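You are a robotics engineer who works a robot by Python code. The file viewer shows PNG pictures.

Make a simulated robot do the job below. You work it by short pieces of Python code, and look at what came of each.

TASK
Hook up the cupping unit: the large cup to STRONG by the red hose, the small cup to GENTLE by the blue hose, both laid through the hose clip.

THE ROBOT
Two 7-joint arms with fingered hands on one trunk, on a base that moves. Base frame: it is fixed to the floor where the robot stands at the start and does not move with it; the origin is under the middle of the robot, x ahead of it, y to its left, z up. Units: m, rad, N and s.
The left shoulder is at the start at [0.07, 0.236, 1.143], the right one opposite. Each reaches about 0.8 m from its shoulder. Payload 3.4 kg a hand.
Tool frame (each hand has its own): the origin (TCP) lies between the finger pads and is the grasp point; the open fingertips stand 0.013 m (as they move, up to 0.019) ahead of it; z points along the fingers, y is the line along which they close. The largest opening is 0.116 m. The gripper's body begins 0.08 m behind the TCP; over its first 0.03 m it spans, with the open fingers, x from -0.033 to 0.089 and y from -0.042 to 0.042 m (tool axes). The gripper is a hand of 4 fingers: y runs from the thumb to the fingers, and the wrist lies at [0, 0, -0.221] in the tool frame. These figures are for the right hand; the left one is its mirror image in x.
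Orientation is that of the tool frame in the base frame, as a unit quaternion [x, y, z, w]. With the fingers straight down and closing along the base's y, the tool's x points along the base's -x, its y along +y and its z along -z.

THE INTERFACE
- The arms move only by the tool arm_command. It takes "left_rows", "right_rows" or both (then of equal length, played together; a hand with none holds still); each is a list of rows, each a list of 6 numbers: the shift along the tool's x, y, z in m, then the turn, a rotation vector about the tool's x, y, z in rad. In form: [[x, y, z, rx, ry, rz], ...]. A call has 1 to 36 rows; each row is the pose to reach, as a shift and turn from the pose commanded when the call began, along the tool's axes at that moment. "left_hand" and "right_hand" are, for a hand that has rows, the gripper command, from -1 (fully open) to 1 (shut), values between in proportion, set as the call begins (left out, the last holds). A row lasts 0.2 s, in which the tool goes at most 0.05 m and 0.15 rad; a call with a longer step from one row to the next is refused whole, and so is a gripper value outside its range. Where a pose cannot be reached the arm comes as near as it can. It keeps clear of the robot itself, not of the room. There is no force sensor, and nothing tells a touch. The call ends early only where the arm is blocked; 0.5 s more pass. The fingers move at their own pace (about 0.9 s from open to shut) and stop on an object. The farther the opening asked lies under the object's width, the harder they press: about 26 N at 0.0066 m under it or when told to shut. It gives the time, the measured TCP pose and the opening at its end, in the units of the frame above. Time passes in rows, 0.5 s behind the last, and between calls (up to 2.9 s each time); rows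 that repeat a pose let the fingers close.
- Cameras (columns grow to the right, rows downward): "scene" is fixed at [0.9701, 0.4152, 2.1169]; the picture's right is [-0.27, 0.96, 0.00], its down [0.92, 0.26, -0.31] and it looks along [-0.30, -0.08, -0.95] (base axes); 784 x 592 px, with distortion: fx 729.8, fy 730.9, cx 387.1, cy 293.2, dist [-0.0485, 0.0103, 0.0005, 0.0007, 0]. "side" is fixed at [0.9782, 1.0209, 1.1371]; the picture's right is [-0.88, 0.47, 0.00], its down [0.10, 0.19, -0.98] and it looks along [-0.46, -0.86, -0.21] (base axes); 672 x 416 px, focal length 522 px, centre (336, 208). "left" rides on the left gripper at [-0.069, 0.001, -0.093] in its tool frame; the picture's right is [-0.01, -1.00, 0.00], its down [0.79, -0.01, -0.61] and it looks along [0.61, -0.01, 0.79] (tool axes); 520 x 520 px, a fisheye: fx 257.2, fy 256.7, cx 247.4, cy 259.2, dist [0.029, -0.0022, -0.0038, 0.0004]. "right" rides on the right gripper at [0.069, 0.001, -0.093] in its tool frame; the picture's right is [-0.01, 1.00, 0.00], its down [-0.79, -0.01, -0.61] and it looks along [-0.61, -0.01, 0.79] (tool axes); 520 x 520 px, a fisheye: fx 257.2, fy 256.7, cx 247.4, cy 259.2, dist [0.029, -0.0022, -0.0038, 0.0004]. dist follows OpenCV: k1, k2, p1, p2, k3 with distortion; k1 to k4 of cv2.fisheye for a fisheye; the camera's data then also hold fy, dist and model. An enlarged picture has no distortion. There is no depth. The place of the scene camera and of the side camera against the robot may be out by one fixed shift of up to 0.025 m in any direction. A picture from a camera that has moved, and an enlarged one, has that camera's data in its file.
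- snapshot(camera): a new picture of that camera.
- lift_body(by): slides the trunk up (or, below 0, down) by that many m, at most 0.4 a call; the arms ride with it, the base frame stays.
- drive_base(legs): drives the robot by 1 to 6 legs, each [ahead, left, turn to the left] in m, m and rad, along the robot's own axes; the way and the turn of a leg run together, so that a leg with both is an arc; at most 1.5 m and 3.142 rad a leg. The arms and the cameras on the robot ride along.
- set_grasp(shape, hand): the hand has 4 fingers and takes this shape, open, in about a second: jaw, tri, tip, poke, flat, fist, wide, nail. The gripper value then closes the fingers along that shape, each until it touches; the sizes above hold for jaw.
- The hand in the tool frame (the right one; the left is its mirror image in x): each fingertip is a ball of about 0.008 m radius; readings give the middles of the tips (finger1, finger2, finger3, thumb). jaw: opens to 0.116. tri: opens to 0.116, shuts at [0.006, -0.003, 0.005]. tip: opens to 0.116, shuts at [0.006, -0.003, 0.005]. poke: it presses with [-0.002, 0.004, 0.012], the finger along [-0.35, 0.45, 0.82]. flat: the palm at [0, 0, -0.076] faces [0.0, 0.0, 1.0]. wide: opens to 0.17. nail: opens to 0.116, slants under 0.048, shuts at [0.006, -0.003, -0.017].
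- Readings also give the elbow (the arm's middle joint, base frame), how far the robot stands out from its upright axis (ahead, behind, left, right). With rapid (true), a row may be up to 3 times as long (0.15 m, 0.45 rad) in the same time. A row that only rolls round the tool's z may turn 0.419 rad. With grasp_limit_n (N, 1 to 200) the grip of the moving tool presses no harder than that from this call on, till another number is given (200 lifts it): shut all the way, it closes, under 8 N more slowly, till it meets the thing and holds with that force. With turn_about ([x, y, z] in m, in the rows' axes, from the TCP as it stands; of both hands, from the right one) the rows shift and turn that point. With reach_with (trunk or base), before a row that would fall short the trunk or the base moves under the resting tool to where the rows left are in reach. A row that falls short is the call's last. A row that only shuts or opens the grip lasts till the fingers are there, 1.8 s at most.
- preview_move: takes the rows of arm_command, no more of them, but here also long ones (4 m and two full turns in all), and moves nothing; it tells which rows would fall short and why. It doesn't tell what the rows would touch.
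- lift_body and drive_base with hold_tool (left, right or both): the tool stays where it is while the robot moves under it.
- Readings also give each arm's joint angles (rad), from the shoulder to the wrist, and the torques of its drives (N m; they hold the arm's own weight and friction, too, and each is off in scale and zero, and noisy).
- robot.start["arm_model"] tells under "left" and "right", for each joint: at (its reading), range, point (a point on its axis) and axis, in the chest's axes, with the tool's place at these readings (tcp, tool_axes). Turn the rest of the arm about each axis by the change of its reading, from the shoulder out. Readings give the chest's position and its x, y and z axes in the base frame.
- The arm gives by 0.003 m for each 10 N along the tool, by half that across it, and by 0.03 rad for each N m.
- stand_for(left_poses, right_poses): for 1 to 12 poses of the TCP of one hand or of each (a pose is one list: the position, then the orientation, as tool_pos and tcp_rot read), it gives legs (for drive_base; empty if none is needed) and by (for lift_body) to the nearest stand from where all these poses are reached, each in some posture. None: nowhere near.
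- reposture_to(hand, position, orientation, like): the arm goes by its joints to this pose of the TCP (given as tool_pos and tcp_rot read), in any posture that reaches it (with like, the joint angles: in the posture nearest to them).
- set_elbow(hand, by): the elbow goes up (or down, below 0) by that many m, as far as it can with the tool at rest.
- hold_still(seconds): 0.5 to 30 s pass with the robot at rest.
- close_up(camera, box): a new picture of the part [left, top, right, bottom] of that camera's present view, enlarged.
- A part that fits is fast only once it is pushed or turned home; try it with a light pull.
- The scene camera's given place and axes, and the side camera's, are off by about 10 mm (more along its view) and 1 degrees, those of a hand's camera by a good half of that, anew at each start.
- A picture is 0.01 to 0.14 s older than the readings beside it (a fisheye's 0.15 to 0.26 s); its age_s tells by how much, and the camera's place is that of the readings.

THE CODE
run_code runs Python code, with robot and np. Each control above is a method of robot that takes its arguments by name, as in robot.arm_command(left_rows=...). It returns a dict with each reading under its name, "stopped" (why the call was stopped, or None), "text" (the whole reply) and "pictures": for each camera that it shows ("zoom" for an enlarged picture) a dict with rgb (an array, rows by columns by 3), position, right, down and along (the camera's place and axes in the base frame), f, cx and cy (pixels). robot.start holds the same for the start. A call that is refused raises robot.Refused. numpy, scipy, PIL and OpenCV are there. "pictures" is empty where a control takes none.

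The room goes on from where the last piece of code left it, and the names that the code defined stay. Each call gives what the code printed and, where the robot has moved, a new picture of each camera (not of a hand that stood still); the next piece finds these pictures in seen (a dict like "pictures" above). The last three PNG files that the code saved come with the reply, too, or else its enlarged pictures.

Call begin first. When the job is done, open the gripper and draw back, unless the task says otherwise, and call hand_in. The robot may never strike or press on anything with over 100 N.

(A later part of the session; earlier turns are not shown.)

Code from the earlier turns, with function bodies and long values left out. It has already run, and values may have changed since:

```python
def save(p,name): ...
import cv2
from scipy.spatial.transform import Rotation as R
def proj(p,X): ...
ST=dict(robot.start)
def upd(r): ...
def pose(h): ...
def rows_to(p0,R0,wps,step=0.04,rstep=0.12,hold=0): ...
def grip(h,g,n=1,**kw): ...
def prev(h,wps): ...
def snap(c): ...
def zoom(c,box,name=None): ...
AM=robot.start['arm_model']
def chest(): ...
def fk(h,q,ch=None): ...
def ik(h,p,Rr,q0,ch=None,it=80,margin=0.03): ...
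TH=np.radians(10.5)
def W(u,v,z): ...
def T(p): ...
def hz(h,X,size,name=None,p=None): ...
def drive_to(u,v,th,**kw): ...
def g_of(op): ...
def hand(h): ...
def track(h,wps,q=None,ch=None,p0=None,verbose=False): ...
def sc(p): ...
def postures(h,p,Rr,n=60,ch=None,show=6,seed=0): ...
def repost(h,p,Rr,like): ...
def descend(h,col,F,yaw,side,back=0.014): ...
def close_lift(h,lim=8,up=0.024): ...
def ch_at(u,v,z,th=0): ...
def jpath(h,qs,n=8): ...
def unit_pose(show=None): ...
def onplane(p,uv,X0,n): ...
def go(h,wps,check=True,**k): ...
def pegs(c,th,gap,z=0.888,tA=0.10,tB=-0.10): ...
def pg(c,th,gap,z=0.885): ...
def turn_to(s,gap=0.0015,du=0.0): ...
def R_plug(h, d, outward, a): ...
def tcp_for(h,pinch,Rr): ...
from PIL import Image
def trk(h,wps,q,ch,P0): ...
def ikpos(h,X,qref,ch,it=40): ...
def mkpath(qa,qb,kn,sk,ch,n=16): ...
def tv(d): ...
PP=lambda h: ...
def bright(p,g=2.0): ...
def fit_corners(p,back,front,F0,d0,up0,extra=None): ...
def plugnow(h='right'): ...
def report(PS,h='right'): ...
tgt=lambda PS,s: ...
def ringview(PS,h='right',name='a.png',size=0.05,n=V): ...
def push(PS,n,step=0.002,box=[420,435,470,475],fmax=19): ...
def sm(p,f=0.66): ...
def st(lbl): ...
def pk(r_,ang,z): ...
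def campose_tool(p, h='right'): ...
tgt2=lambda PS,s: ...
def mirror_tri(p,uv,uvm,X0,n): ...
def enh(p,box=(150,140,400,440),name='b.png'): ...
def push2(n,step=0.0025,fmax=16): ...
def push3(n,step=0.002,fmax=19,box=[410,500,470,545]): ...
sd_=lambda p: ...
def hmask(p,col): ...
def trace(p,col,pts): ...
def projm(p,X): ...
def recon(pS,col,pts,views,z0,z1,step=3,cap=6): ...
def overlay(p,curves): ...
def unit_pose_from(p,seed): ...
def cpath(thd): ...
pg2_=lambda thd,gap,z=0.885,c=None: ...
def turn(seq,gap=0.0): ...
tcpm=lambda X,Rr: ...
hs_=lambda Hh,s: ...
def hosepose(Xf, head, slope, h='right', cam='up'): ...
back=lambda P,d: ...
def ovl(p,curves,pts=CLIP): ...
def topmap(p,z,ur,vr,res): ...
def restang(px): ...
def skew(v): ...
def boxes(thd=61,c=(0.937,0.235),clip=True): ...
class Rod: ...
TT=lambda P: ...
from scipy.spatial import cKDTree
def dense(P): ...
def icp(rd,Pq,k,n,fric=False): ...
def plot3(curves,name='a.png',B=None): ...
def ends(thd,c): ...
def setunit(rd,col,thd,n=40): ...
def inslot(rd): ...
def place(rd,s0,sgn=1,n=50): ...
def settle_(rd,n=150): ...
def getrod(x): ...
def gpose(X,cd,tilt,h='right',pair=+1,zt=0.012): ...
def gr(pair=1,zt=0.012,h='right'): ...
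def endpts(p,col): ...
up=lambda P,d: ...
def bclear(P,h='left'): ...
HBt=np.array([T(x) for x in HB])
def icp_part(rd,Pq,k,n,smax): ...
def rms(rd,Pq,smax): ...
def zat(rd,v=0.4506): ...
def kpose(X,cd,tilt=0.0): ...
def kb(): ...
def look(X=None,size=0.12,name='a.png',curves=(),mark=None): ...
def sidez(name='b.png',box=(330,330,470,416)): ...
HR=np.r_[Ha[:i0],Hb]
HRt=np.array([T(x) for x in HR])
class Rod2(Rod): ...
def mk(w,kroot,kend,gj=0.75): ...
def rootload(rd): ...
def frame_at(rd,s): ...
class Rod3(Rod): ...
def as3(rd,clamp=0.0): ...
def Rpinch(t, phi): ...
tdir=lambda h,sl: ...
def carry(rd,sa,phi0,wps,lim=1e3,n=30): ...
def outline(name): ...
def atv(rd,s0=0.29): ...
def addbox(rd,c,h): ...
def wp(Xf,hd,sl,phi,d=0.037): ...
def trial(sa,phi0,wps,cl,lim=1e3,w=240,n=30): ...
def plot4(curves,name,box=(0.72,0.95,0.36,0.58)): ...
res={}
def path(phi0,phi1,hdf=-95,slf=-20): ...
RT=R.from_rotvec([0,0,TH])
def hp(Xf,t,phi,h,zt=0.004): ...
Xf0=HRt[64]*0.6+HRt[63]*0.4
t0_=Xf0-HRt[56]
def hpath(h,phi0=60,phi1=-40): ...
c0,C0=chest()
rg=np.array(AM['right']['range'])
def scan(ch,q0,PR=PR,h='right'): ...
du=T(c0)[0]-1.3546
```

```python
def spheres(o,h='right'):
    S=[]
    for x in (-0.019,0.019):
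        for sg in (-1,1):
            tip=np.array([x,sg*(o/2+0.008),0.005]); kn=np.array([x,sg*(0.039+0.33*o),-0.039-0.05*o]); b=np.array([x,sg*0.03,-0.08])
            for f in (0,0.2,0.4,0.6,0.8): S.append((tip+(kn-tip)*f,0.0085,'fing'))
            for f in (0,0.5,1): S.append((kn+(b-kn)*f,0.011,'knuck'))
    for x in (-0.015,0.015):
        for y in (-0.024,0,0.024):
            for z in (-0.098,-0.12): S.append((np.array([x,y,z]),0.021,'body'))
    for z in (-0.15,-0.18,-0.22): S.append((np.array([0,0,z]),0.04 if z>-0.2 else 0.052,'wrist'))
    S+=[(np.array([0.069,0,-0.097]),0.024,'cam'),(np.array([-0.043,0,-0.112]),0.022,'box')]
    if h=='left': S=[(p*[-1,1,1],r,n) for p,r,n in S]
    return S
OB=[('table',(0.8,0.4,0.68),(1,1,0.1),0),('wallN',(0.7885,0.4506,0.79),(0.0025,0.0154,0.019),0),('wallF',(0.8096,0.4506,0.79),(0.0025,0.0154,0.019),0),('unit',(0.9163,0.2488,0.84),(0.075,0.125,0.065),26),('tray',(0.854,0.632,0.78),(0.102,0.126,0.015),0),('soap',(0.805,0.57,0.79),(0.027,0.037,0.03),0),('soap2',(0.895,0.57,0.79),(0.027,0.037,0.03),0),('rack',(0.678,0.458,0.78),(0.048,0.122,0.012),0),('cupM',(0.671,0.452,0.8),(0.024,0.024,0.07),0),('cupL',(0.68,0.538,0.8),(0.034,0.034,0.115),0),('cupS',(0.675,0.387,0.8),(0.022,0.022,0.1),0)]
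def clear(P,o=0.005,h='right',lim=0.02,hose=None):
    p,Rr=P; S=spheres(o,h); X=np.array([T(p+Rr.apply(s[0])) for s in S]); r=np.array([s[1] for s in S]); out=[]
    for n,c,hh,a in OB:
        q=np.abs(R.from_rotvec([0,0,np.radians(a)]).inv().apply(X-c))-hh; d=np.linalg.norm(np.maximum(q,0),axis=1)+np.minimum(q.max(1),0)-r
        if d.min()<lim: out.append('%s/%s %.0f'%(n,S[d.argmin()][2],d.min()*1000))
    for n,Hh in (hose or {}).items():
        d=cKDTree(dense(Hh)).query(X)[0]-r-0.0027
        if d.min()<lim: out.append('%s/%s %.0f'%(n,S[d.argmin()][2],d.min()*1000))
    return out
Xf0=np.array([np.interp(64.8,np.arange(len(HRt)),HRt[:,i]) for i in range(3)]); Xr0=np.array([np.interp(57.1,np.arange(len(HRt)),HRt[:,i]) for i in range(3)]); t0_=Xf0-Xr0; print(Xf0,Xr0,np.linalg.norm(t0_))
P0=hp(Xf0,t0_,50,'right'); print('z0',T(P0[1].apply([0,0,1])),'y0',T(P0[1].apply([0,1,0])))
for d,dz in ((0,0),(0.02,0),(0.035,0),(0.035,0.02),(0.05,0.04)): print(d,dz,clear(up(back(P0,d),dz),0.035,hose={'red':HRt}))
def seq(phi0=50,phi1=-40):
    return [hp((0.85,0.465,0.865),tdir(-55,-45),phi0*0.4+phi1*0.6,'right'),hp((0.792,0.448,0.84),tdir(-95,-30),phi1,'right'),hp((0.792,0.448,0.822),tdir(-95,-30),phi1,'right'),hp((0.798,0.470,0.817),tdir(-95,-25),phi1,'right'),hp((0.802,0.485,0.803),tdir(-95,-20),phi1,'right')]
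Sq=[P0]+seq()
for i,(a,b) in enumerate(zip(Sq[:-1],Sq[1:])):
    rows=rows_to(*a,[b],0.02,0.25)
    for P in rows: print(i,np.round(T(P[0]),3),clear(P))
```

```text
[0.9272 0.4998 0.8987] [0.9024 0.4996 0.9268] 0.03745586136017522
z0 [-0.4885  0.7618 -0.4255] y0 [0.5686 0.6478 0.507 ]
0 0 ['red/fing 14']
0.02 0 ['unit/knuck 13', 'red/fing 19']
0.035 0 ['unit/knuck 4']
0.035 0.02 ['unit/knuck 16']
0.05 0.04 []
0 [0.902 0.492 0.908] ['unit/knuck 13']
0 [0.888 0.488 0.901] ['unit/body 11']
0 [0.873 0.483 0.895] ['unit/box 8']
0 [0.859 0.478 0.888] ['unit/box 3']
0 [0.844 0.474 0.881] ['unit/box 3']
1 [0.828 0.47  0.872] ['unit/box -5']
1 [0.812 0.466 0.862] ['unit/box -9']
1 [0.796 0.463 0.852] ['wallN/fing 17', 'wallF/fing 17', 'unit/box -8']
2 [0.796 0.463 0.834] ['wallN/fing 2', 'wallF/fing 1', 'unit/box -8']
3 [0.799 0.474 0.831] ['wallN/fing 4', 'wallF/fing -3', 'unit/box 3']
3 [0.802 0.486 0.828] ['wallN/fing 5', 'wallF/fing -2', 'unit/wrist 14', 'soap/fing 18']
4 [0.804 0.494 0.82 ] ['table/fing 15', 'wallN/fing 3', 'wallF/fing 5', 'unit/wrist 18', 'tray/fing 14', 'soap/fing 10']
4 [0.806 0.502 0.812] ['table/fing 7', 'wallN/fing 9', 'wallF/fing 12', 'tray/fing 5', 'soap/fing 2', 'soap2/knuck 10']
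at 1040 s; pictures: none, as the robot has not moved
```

```python
def spec(phi0=50,phi1=-30):
    return [((0.865,0.485,0.885),-50,-40,phi0*0.45+phi1*0.55),((0.792,0.456,0.845),-92,-20,phi1),((0.792,0.454,0.825),-92,-20,phi1),((0.797,0.474,0.821),-92,-20,phi1),((0.801,0.484,0.812),-92,-20,phi1),((0.802,0.484,0.801),-92,-20,phi1)]
def check(sp,verbose=True):
    Sq=[P0]+[hp(X,tdir(h_,s_),f,'right') for X,h_,s_,f in sp]
    for i,(a,b) in enumerate(zip(Sq[:-1],Sq[1:])):
        for P in rows_to(*a,[b],0.025,0.3): print(i,np.round(T(P[0]),3),clear(P,lim=0.015))
check(spec())
for sa in (0.289,0.296,0.302):
    for cl in (0,1e3):
        for lim in (6,1e3):
            rd,out,s=trial(sa,50,[wp(*x) for x in spec()],cl,lim,n=14); print(sa,cl,lim,s); res[sa,cl,lim]=(rd,out)
cols=[(255,160,0),(0,160,0),(0,0,255),(200,0,200),(0,200,200),(255,0,0)]
rd,out=res[0.296,1e3,1e3]; plot4([(o,c,2) for o,c in zip(out,cols)]+[(rd.X,(0,0,0),1),(HBt,(100,100,255),3)],'a.png')
```

```text
0 [0.897 0.496 0.91 ] []
0 [0.877 0.495 0.905] []
0 [0.857 0.494 0.9  ] []
1 [0.841 0.489 0.889] []
1 [0.826 0.483 0.878] []
1 [0.81  0.478 0.866] []
1 [0.795 0.473 0.855] []
2 [0.795 0.471 0.835] ['wallN/fing 6', 'wallF/fing 4', 'unit/box 15']
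3 [0.8   0.491 0.831] ['wallN/fing 9', 'wallF/fing 3', 'soap/fing 15']
4 [0.804 0.501 0.822] ['wallN/fing 10', 'wallF/fing 11', 'tray/fing 15', 'soap/fing 3']
5 [0.805 0.501 0.811] ['table/fing 7', 'wallN/fing 6', 'wallF/fing 11', 'tray/fing 5', 'soap/fing 3', 'soap2/knuck 14']
0.289 0 6 F [-220.  119.  -96.] tq 6.0 an 73 held 34.6:(0.799,0.797) 36.3:(0.799,0.794) 38.0:(0.805,0.792) | free s 35-38 v 0.466-0.435 z 0.801-0.795
0.289 0 1000.0 F [ -268.    97. -1188.] tq 15.7 an 4 held 34.7:(0.802,0.794) 36.4:(0.803,0.791) 38.0:(0.809,0.791) | free s 35-38 v 0.466-0.435 z 0.801-0.795
0.289 1000.0 6 F [-478.   -3. -127.] tq 6.0 an 85 held 34.6:(0.799,0.798) 36.3:(0.800,0.796) 38.0:(0.805,0.793) | free s 35-38 v 0.465-0.435 z 0.802-0.794
0.289 1000.0 1000.0 F [ -317.   115. -1134.] tq 20.0 an 6 held 34.6:(0.802,0.795) 36.4:(0.803,0.792) 38.0:(0.809,0.791) | free s 35-38 v 0.464-0.435 z 0.802-0.794
0.296 0 6 F [ 35. 290. -51.] tq 6.0 an 96 held 35.1:(0.800,0.799) 36.8:(0.801,0.797) 38.5:(0.808,0.796) | free s 35-38 v 0.466-0.436 z 0.804-0.795
0.296 0 1000.0 F [-124.  109. -906.] tq 15.2 an 4 held 35.2:(0.801,0.794) 36.9:(0.803,0.792) 38.5:(0.809,0.793) | free s 35-38 v 0.466-0.435 z 0.804-0.795
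0.296 1000.0 6 F [-416.  103. -167.] tq 6.0 an 95 held 35.2:(0.800,0.798) 36.8:(0.802,0.796) 38.5:(0.809,0.794) | free s 35-38 v 0.465-0.436 z 0.804-0.795
0.296 1000.0 1000.0 F [-178.  162. -892.] tq 19.8 an 6 held 35.2:(0.801,0.794) 36.9:(0.803,0.792) 38.5:(0.809,0.792) | free s 35-38 v 0.465-0.435 z 0.804-0.794
0.302 0 6 F [299. 129.  97.] tq 6.0 an 113 held 35.9:(0.800,0.799) 37.5:(0.800,0.799) 39.2:(0.809,0.798) | free s 37-39 v 0.451-0.436 z 0.815-0.798
0.302 0 1000.0 F [-123.  185. -754.] tq 17.5 an 5 held 35.9:(0.801,0.795) 37.5:(0.802,0.795) 39.2:(0.809,0.799) | free s 37-39 v 0.451-0.435 z 0.814-0.798
0.302 1000.0 6 F [-315.  108. -228.] tq 6.0 an 95 held 35.9:(0.800,0.798) 37.5:(0.801,0.797) 39.2:(0.810,0.796) | free s 37-39 v 0.450-0.437 z 0.814-0.798
0.302 1000.0 1000.0 F [-174.  236. -721.] tq 23.1 an 7 held 35.9:(0.801,0.795) 37.5:(0.803,0.792) 39.2:(0.809,0.794) | free s 36-39 v 0.466-0.436 z 0.807-0.794
at 1040 s; pictures: a.png
```

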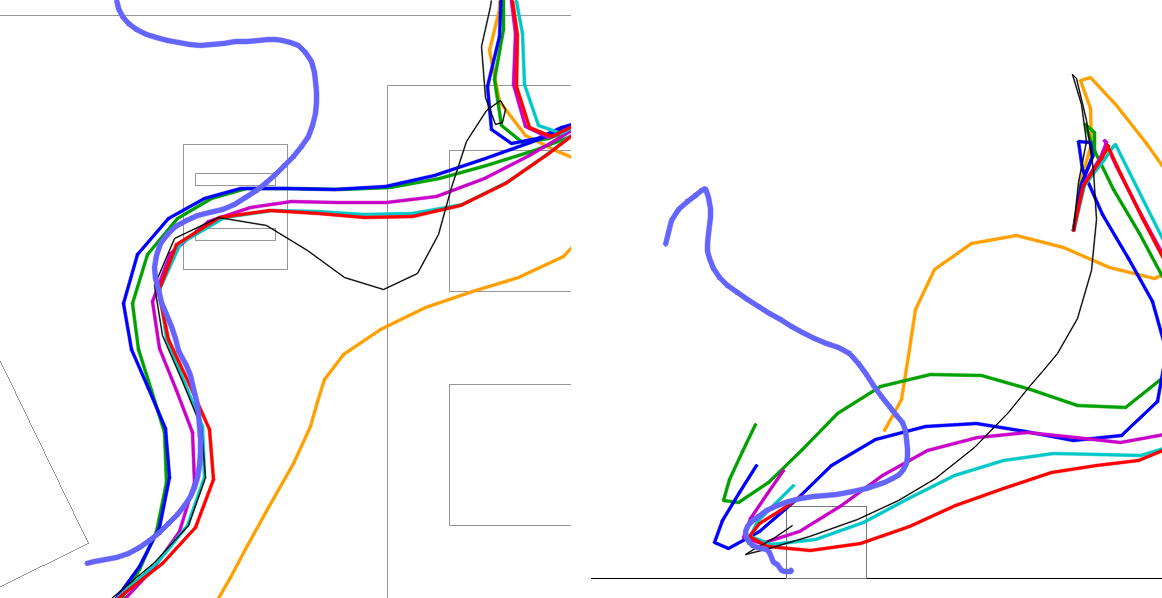

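```python
upd(robot.lift_body(by=0.065)); drive_to(1.35,0.12,np.pi); hand('right'); hand('left'); print(ST['right_joint angles'])
grip('right',g_of(0.04))
Xf0=np.array([np.interp(64.3,np.arange(len(HRt)),HRt[:,i]) for i in range(3)]); Xr0=np.array([np.interp(56.6,np.arange(len(HRt)),HRt[:,i]) for i in range(3)]); t0_=Xf0-Xr0
P0=hp(Xf0,t0_,50,'right'); Pa=up(back(P0,0.06),0.07)
q=track('right',[Pa,up(back(P0,0.035),0.025),back(P0,0.02),P0]+[hp(X,tdir(h_,s_),f,'right') for X,h_,s_,f in spec()])
for P in rows_to(*pose('right'),[Pa],0.04,0.3): print(np.round(T(P[0]),3),clear(P,0.04,hose={'red':HRt}))
prev('right',[Pa,up(back(P0,0.035),0.025),back(P0,0.02),P0]+[hp(X,tdir(h_,s_),f,'right') for X,h_,s_,f in spec()])
```

```text
base T [1.3495 0.1131] heading -3.1423 chest z 1.3384 out [0.482, 0.263, 0.554, 0.404]
right T [0.9245 0.1737 1.0634] open 0.0048 tips [[19.2, 9.9, 6.0], [-19.0, 9.8, 4.9], [-19.2, -10.3, 4.9], [19.3, -10.7, 5.4]] tq [12.62, -0.12, 6.03, 0.38, 0.06, -0.08, -0.11]
left T [ 0.9431 -0.1559  1.0621] open 0.0046 tips [[-19.1, 10.2, 4.6], [19.2, 10.7, 4.8], [18.5, -9.8, 3.6], [-17.9, -10.0, 5.2]] tq [12.59, -1.57, 5.96, -0.37, 0.16, 0.0, 0.0]
[1.374, 0.529, -1.515, 1.843, 1.396, -1.574, -1.168]
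[ 1.12  0.72 -2.11  1.19  0.49 -0.68 -1.79] worst 0.0001 maxstep 0.07 min|q6| 0.68 elbow [1.09 0.51 1.23] wrist [0.91 0.43 0.99]
[0.927 0.215 1.057] []
[0.929 0.254 1.049] []
[0.931 0.293 1.042] []
[0.934 0.333 1.035] []
[0.936 0.372 1.028] []
[0.938 0.411 1.021] []
[0.941 0.45  1.013] []
every row is in reach
right fingertips at the last pose, as now bent (base frame): [[0.716, 0.665, 0.799], [0.721, 0.629, 0.787], [0.675, 0.613, 0.813], [0.67, 0.648, 0.825]]
at 1044 s; pictures: scene, right, left, side
```

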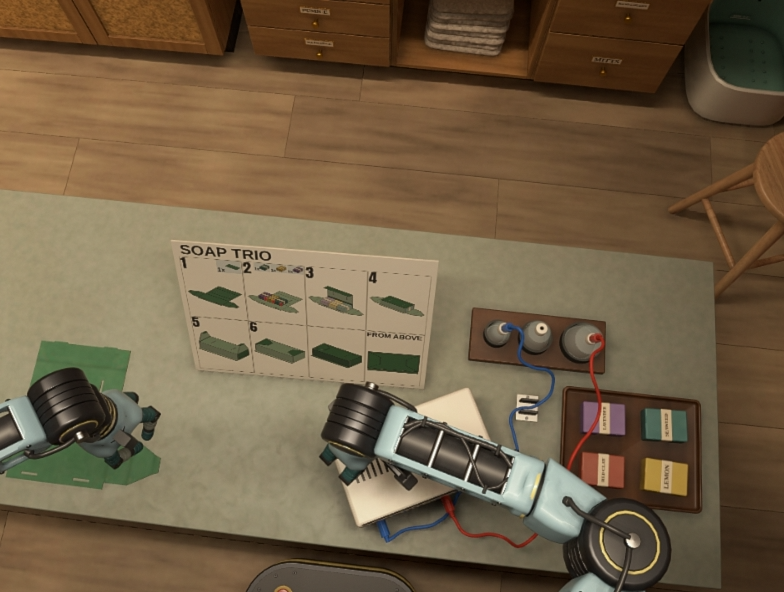

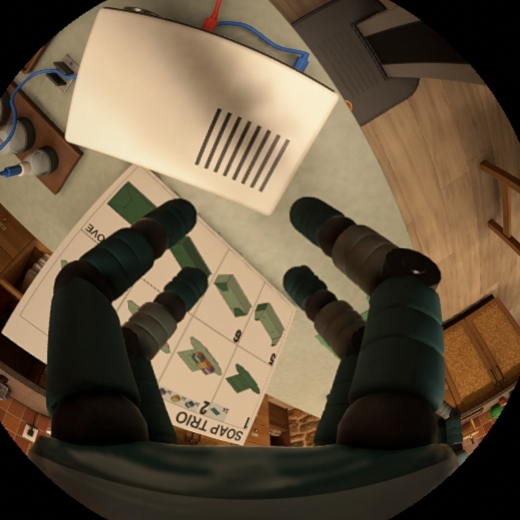

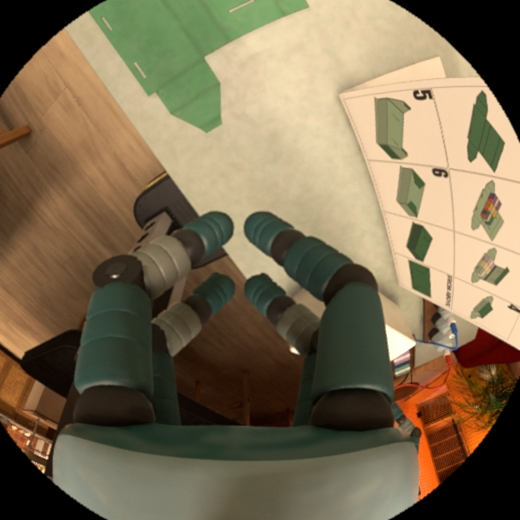

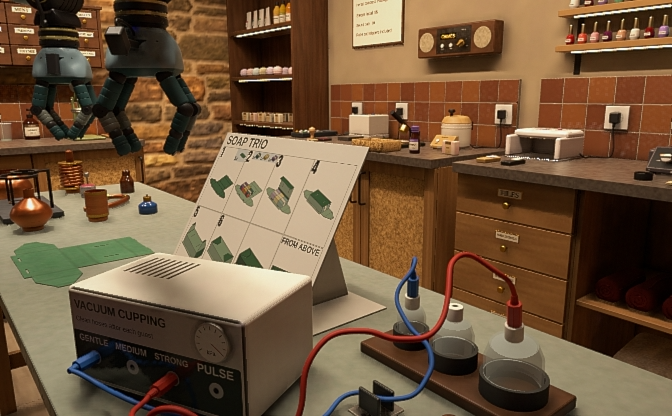

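```python
go('right',[Pa]); Pb=up(back(P0,0.04),0.03); go('right',[Pb],step=0.015)
vh=hz('right',W(*(Xf0+Xr0)/2),0.14); q=overlay(vh,[HR]); save(q,'a.png')
p0_=sd_(snap('side')); u,v=proj(p0_,W(*(Xf0+Xr0)/2)); vs=sd_(zoom('side',[u-100,v-90,u+80,v+50])); save(overlay(vs,[HR]),'b.png')
p0_=sc(snap('scene')); u,v=proj(p0_,W(*(Xf0+Xr0)/2)); vt=sc(zoom('scene',[u-90,v-70,u+70,v+70])); save(overlay(vt,[HR]),'c.png')
```

```text
right at T [0.941  0.4505 1.013 ] err [ 0.2  0.6 -0.3] rot err 0.007 open 0.0393 q [1.684, 0.565, -2.539, 2.112, 0.733, -1.82, -2.477]
right at T [0.9324 0.4651 0.9636] err [ 0.3 -0.4 -0.8] rot err 0.005 open 0.0393 q [1.548, 0.546, -2.546, 1.948, 0.663, -1.751, -2.48]
at 1049 s; pictures: scene, right, side, a.png, b.png, c.png
```

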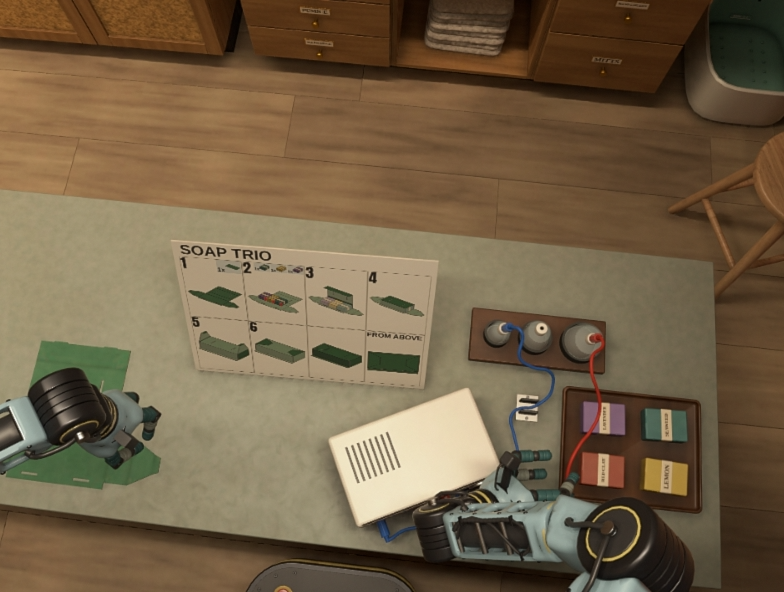

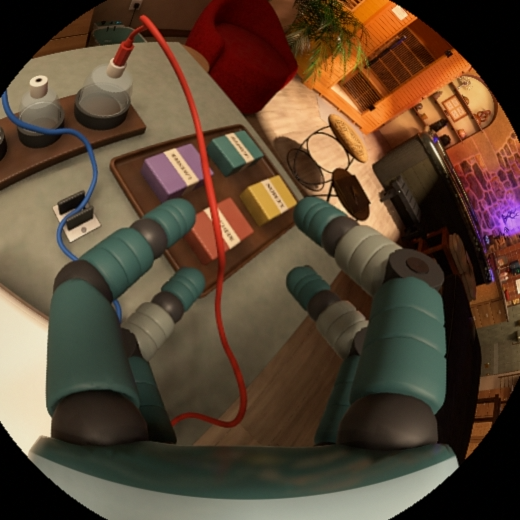

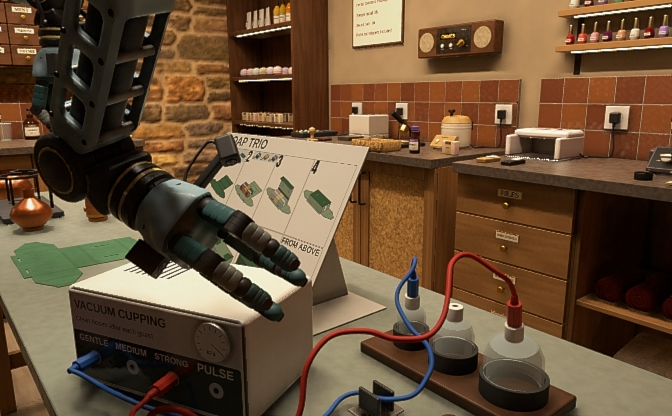

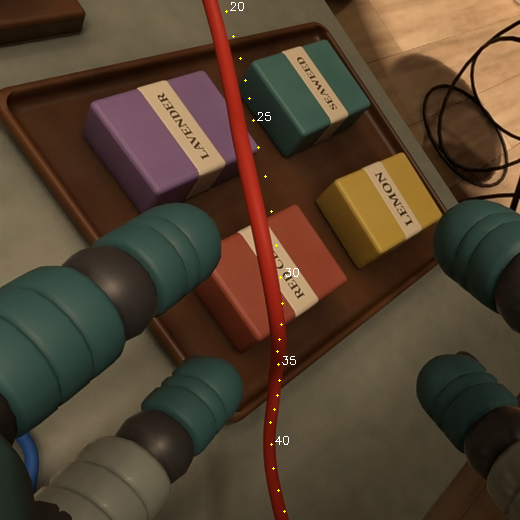

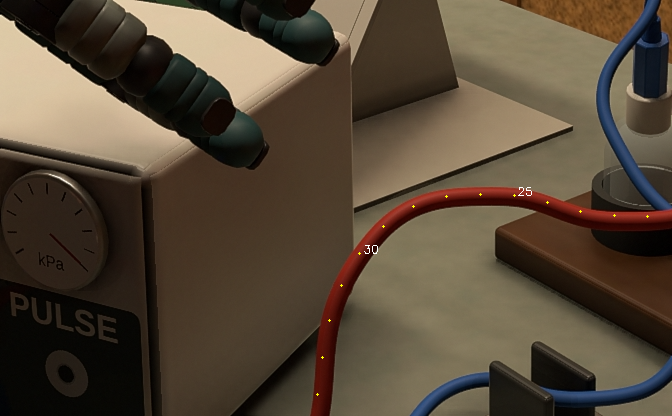

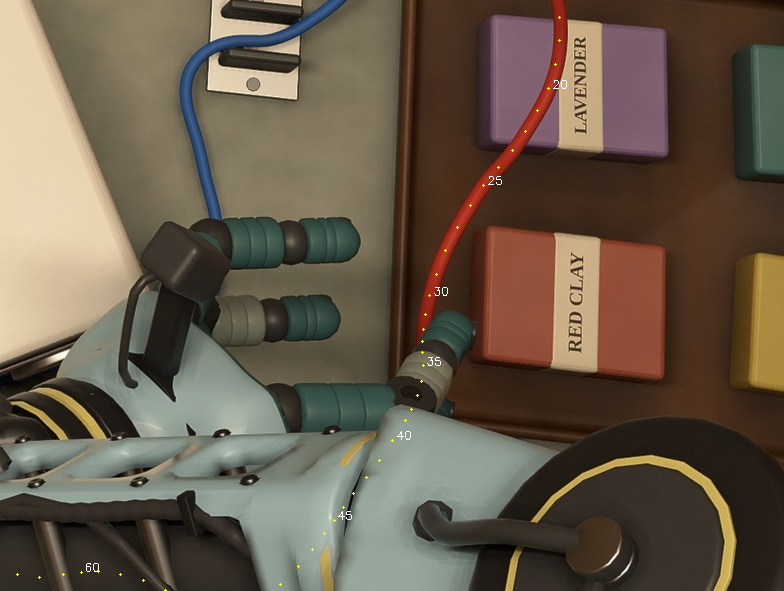

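```python
Hl=recon(vt,'red',[(559,10),(500,165),(440,265),(425,330)],[vh,vh],0.925,0.895); Hlt=np.array([T(x) for x in Hl])
for X in (Xr0,Xf0): i=np.argmin(np.linalg.norm(Hlt-X,axis=1)); print(X,Hlt[i],i,len(Hlt))
dcor=np.array([0,0,-0.003]); P0=hp(Xf0+dcor,t0_,50,'right')
go('right',[up(back(P0,0.022),0.008),back(P0,0.012)],step=0.008)
def handview(name,size=0.10,pts=()):
    p,Rr=pose('right'); v=hz('right',p+Rr.apply([0,0,0.004]),size); q=overlay(v,[])
    for x in (-0.019,0.019):
        a,b=proj(v,p+Rr.apply([x,0,0.004])); cv2.circle(q['rgb'],(int(a),int(b)),3,(255,255,0),-1)
    save(q,name); return v
def fixview(cam,X,half,name,gain=1.0):
    f=sc if cam=='scene' else sd_; p0_=f(snap(cam)); u,v=proj(p0_,X); Wd,Hh_=(784,592) if cam=='scene' else (672,416); hw=half; hh=half*Hh_/Wd
    u=np.clip(u,hw,Wd-hw); v=np.clip(v,hh,Hh_-hh); p=f(zoom(cam,[u-hw,v-hh,u+hw,v+hh])); Image.fromarray(np.clip(np.asarray(p['rgb'])*gain,0,255).astype('uint8')).save(name); return p
v2=handview('a.png'); fixview('side',pose('right')[0],70,'b.png',1.5); fixview('scene',pose('right')[0],66,'c.png',1.2)
```

```text
[0.9002 0.5003 0.9277] [0.8979 0.505  0.9145] 24 31
[0.9262 0.4994 0.901 ] [0.9232 0.4993 0.9016] 30 31
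right at T [0.9173 0.4879 0.9192] err [-2.7  0.5  0.4] rot err 0.009 open 0.0393 q [1.339, 0.621, -2.419, 1.751, 0.489, -1.7, -2.581]
at 1051 s; pictures: scene, right, side, a.png, b.png, c.png
```

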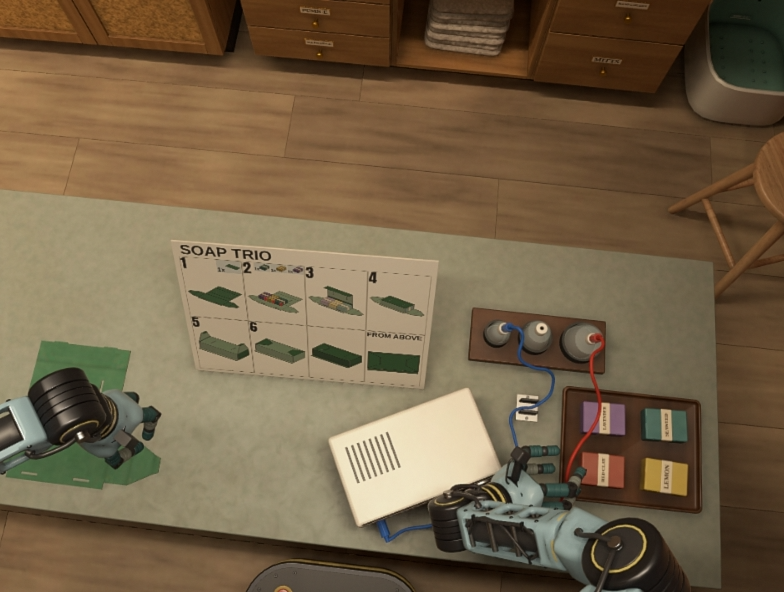

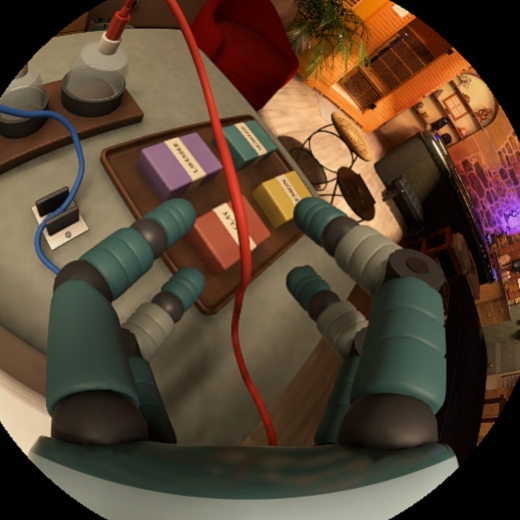

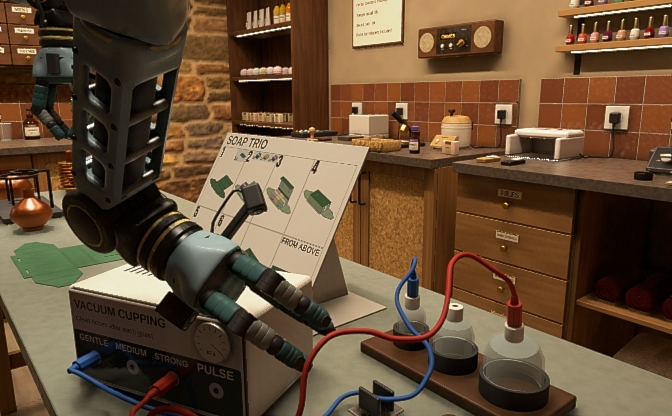

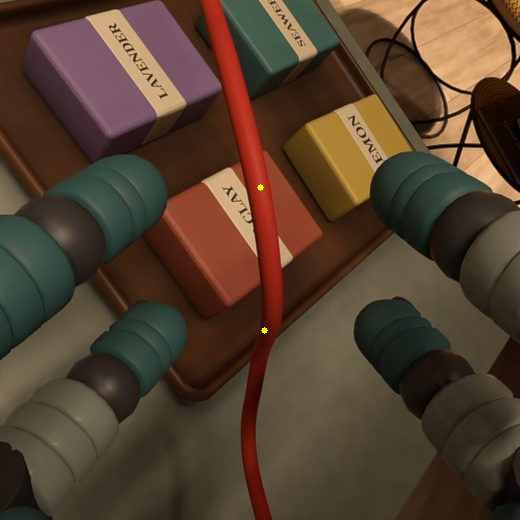

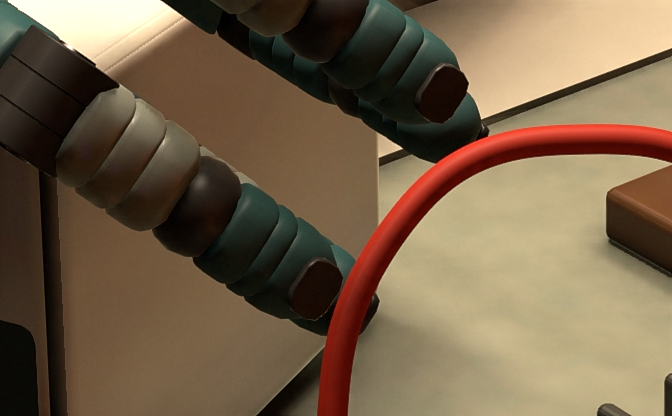

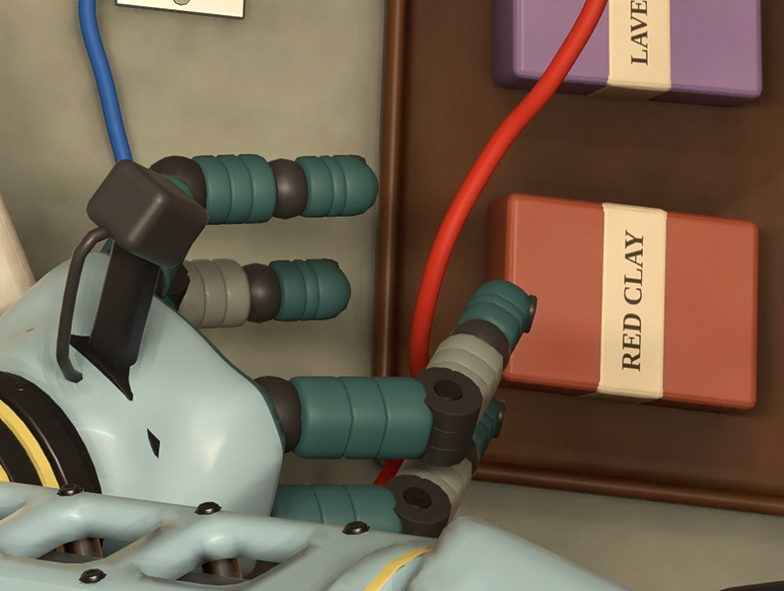

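```python
p,Rr=pose('right'); Rn=Rr*R.from_rotvec([0,-0.13,0]); Pg=(p+Rr.apply([0,0,0.0095]),Rn); print(clear(Pg,0.03))
go('right',[Pg],step=0.004); grip('right',g_of(0.014)); hand('right')
v2=handview('a.png'); fixview('side',pose('right')[0],70,'b.png',1.5)
```

```text
['unit/knuck 18']
right at T [0.9135 0.4953 0.9154] err [ 0.3 -0.1  0.4] rot err 0.003 open 0.0393 q [1.368, 0.668, -2.372, 1.733, 0.585, -1.609, -2.663]
right T [0.9133 0.4952 0.9155] open 0.0137 tips [[19.6, 14.1, 3.9], [-18.3, 13.2, 4.1], [-19.7, -14.4, 4.5], [18.3, -14.5, 4.7]] tq [11.18, 0.72, 3.63, 0.12, -0.23, -0.68, -0.06]
at 1054 s; pictures: scene, right, side, a.png, b.png
```

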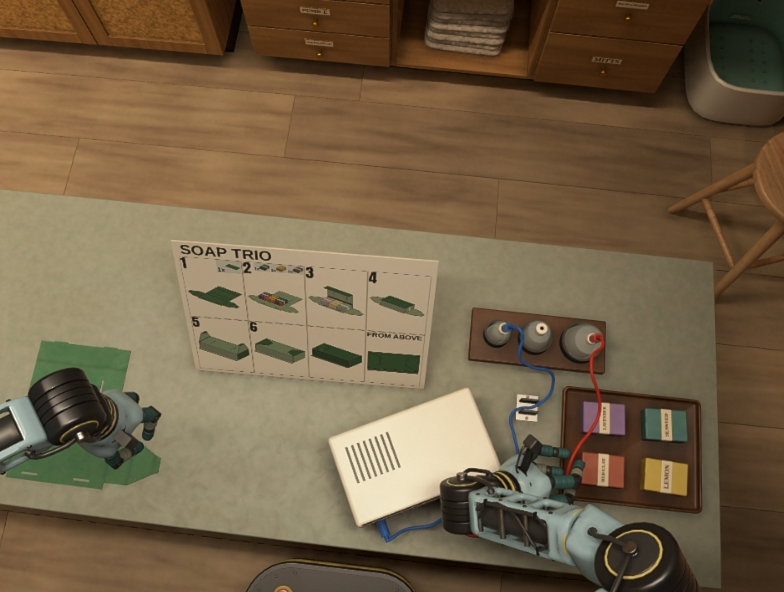

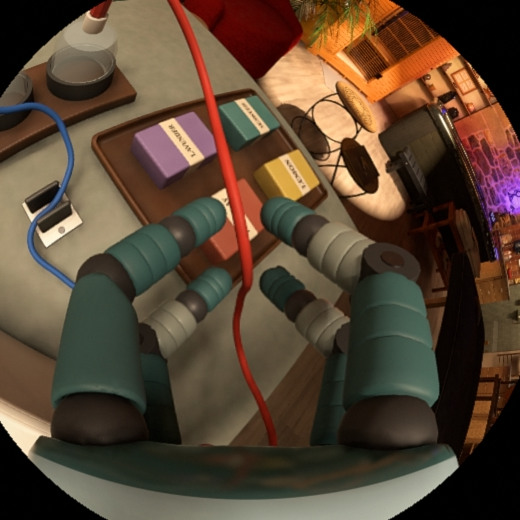

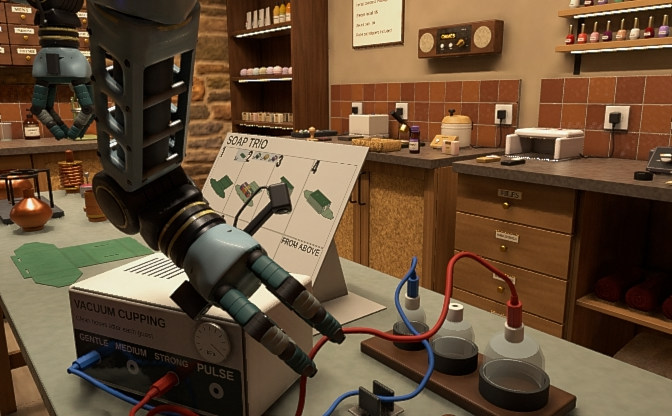

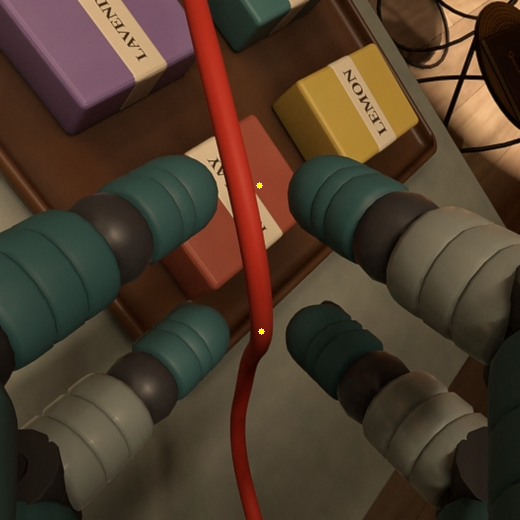

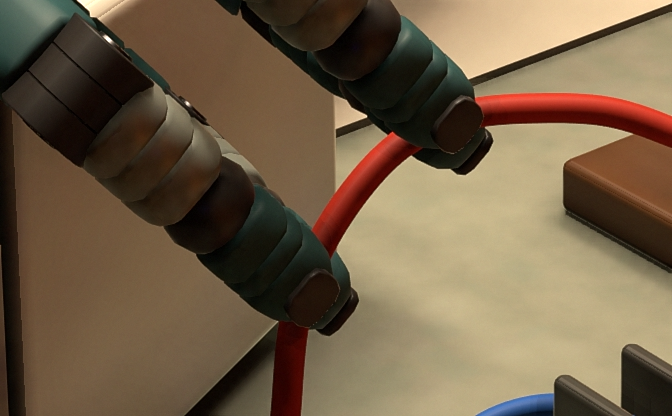

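```python
grip('right',1.0,n=2,grasp_limit_n=6); hand('right')
v2=handview('a.png'); fixview('side',pose('right')[0],70,'b.png',1.5)
Pg=pose('right'); Rt=RT.inv()*Pg[1]; tg=-Rt.apply([1,0,0]); print('t',tg,'z',Rt.apply([0,0,1]))
```

```text
right T [0.9133 0.4952 0.9155] open 0.0001 tips [[19.0, 12.3, 5.2], [-18.9, 10.8, 7.4], [-19.0, -8.1, 6.3], [18.7, -6.6, 6.7]] tq [11.22, 0.61, 3.77, -0.1, -0.23, -0.69, -0.09]
t [ 0.7464 -0.1227 -0.6541] z [-0.3409  0.7736 -0.5341]
at 1055 s; pictures: scene, right, side, a.png, b.png
```

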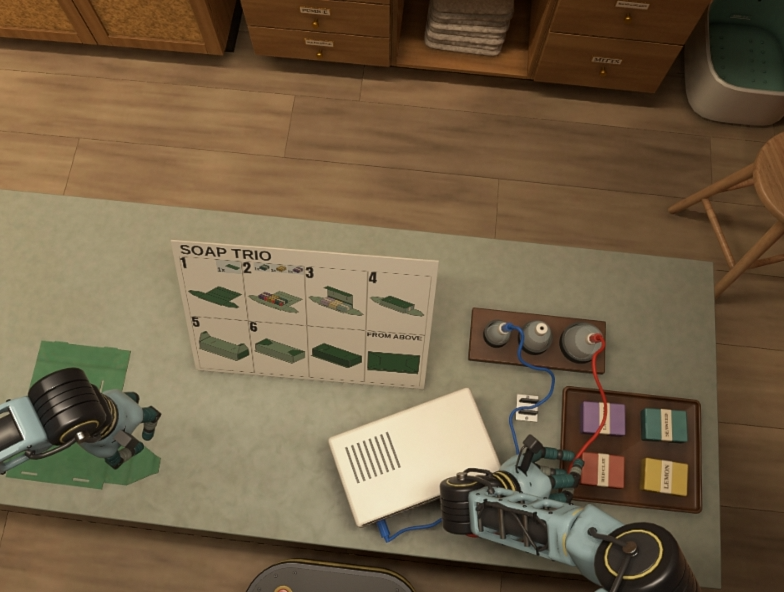

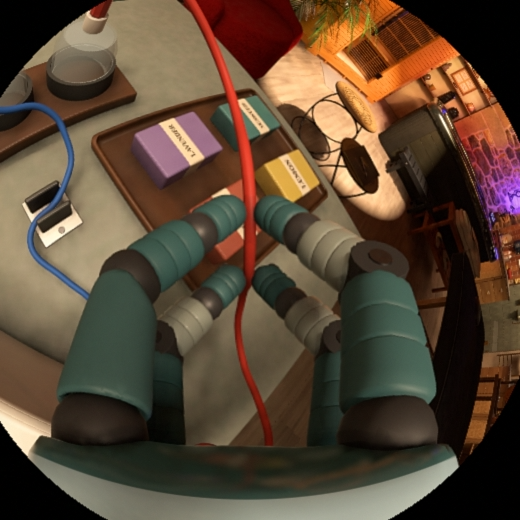

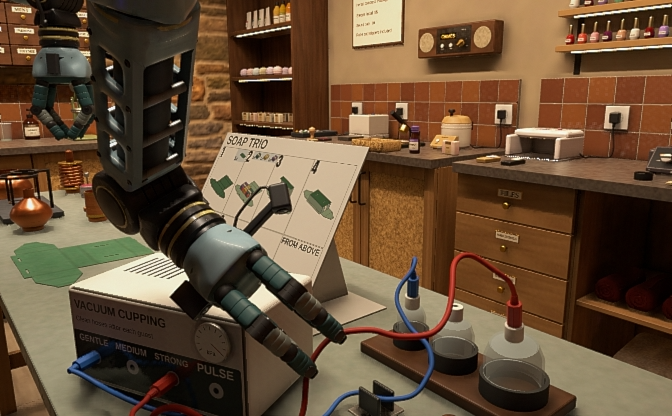

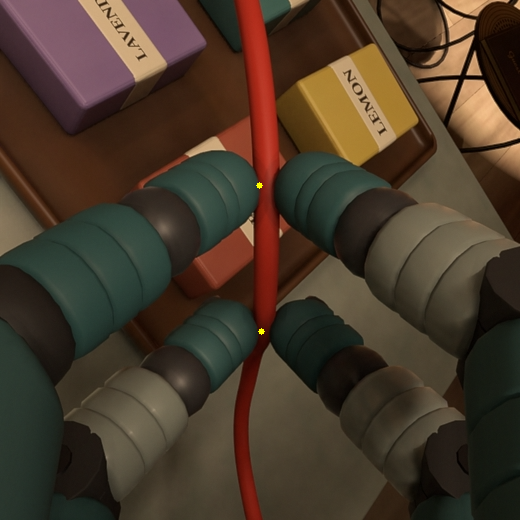

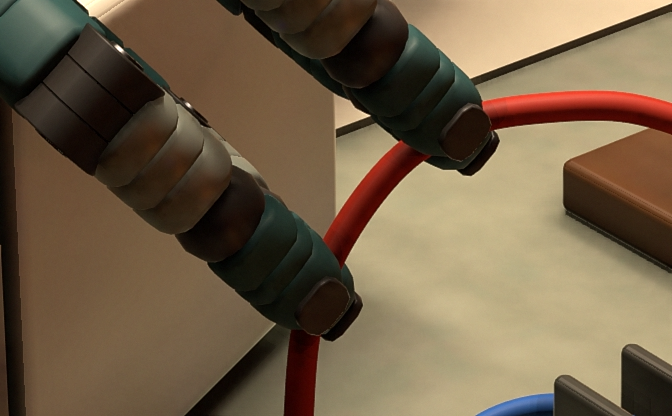

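```python
def hq(X,hd,sl,phi):
    p,Rr=hp(X,tdir(hd,sl),phi,'right',zt=0.006); return p-Rr.apply([0,0.002,0]),Rr
def fp():
    p,Rr=pose('right'); return p+Rr.apply([-0.019,0.002,0.006])
sp=spec()
go('right',[hq(*sp[0])],step=0.008,rstep=0.08); hand('right'); print(T(fp()))
v2=handview('a.png',0.2); pSd=sd_(zoom('side',[200,230,600,416],'b.png')); pS=sc(zoom('scene',[400,290,720,560],'c.png'))
```

```text
right at T [0.8564 0.4929 0.9023] err [0.3 1.3 0.7] rot err 0.005 open 0.0001 q [1.367, 0.822, -2.178, 1.637, 0.644, -1.248, -2.494]
right T [0.8564 0.4929 0.9023] open 0.0001 tips [[18.4, 11.7, 6.0], [-19.6, 10.3, 5.6], [-18.0, -8.0, 6.4], [18.7, -6.6, 6.7]] tq [11.79, 1.32, 4.52, -0.16, -0.45, -0.38, -0.02]
[0.8654 0.4863 0.8857]
at 1057 s; pictures: scene, right, side, a.png, b.png, c.png
```

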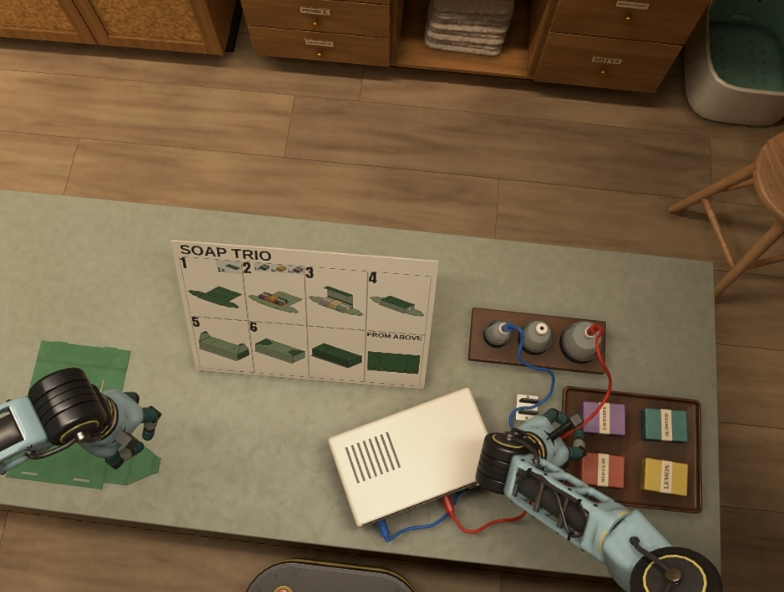

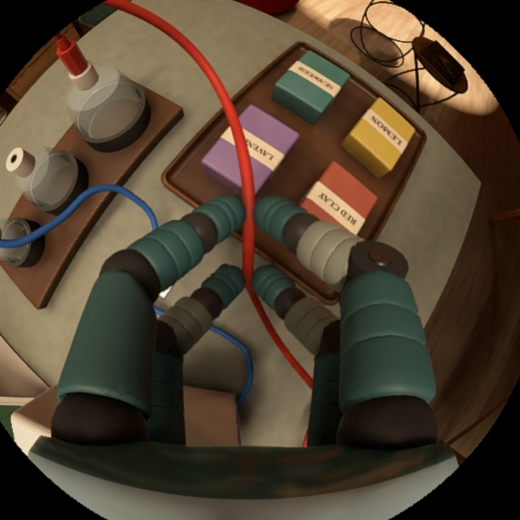

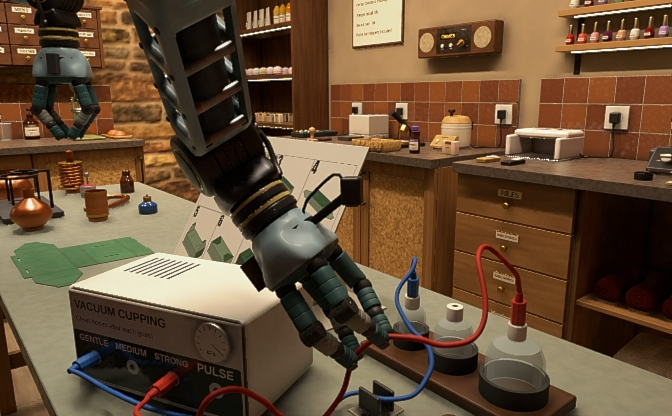

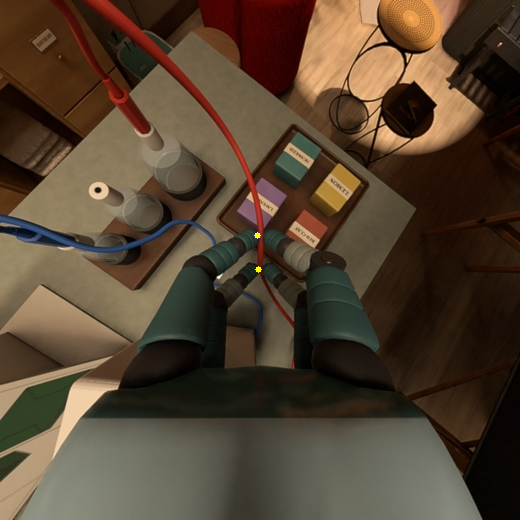

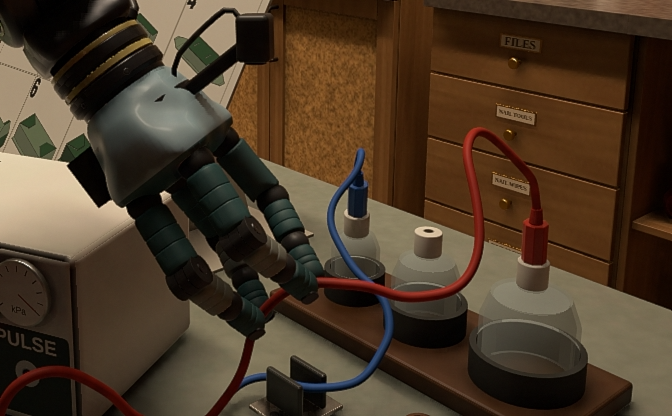

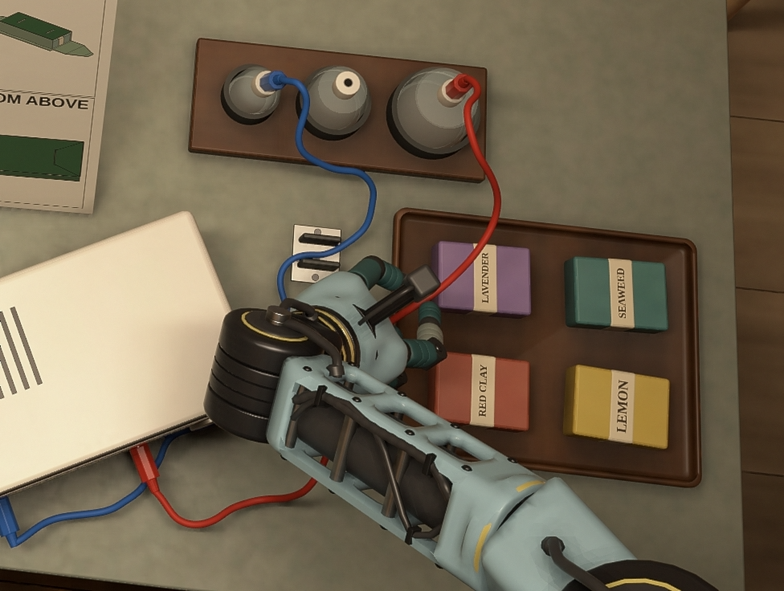

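```python
go('right',[hq((0.815,0.468,0.866),-78,-27,-19)],step=0.008,rstep=0.08); print(T(fp()))
pSd=sd_(zoom('side',[200,230,600,416],'a.png'))
go('right',[hq((0.792,0.457,0.852),-92,-20,-30)],step=0.006,rstep=0.06); hand('right'); print(T(fp()))
v2=look(W(0.80,0.44,0.81),0.13,'b.png'); pSd=sd_(zoom('side',[240,300,470,416],'c.png'))
```

```text
right at T [0.813  0.4802 0.88  ] err [ 0.9 -1.6 -0.3] rot err 0.004 open 0.0001 q [1.267, 0.852, -2.028, 1.487, 0.658, -0.951, -2.225]
[0.8158 0.4664 0.8657]
right at T [0.7925 0.4726 0.8636] err [-1.3 -0.1 -0.7] rot err 0.007 open 0.0001 q [1.168, 0.822, -1.953, 1.4, 0.541, -0.857, -1.939]
right T [0.7925 0.4726 0.8636] open 0.0001 tips [[18.4, 11.7, 6.0], [-19.6, 10.3, 5.6], [-18.0, -8.0, 6.4], [18.7, -6.6, 6.7]] tq [11.88, 2.5, 5.28, -0.51, -0.4, -0.07, -0.04]
[0.7907 0.4569 0.8513]
at 1062 s; pictures: scene, right, side, a.png, b.png, c.png
```

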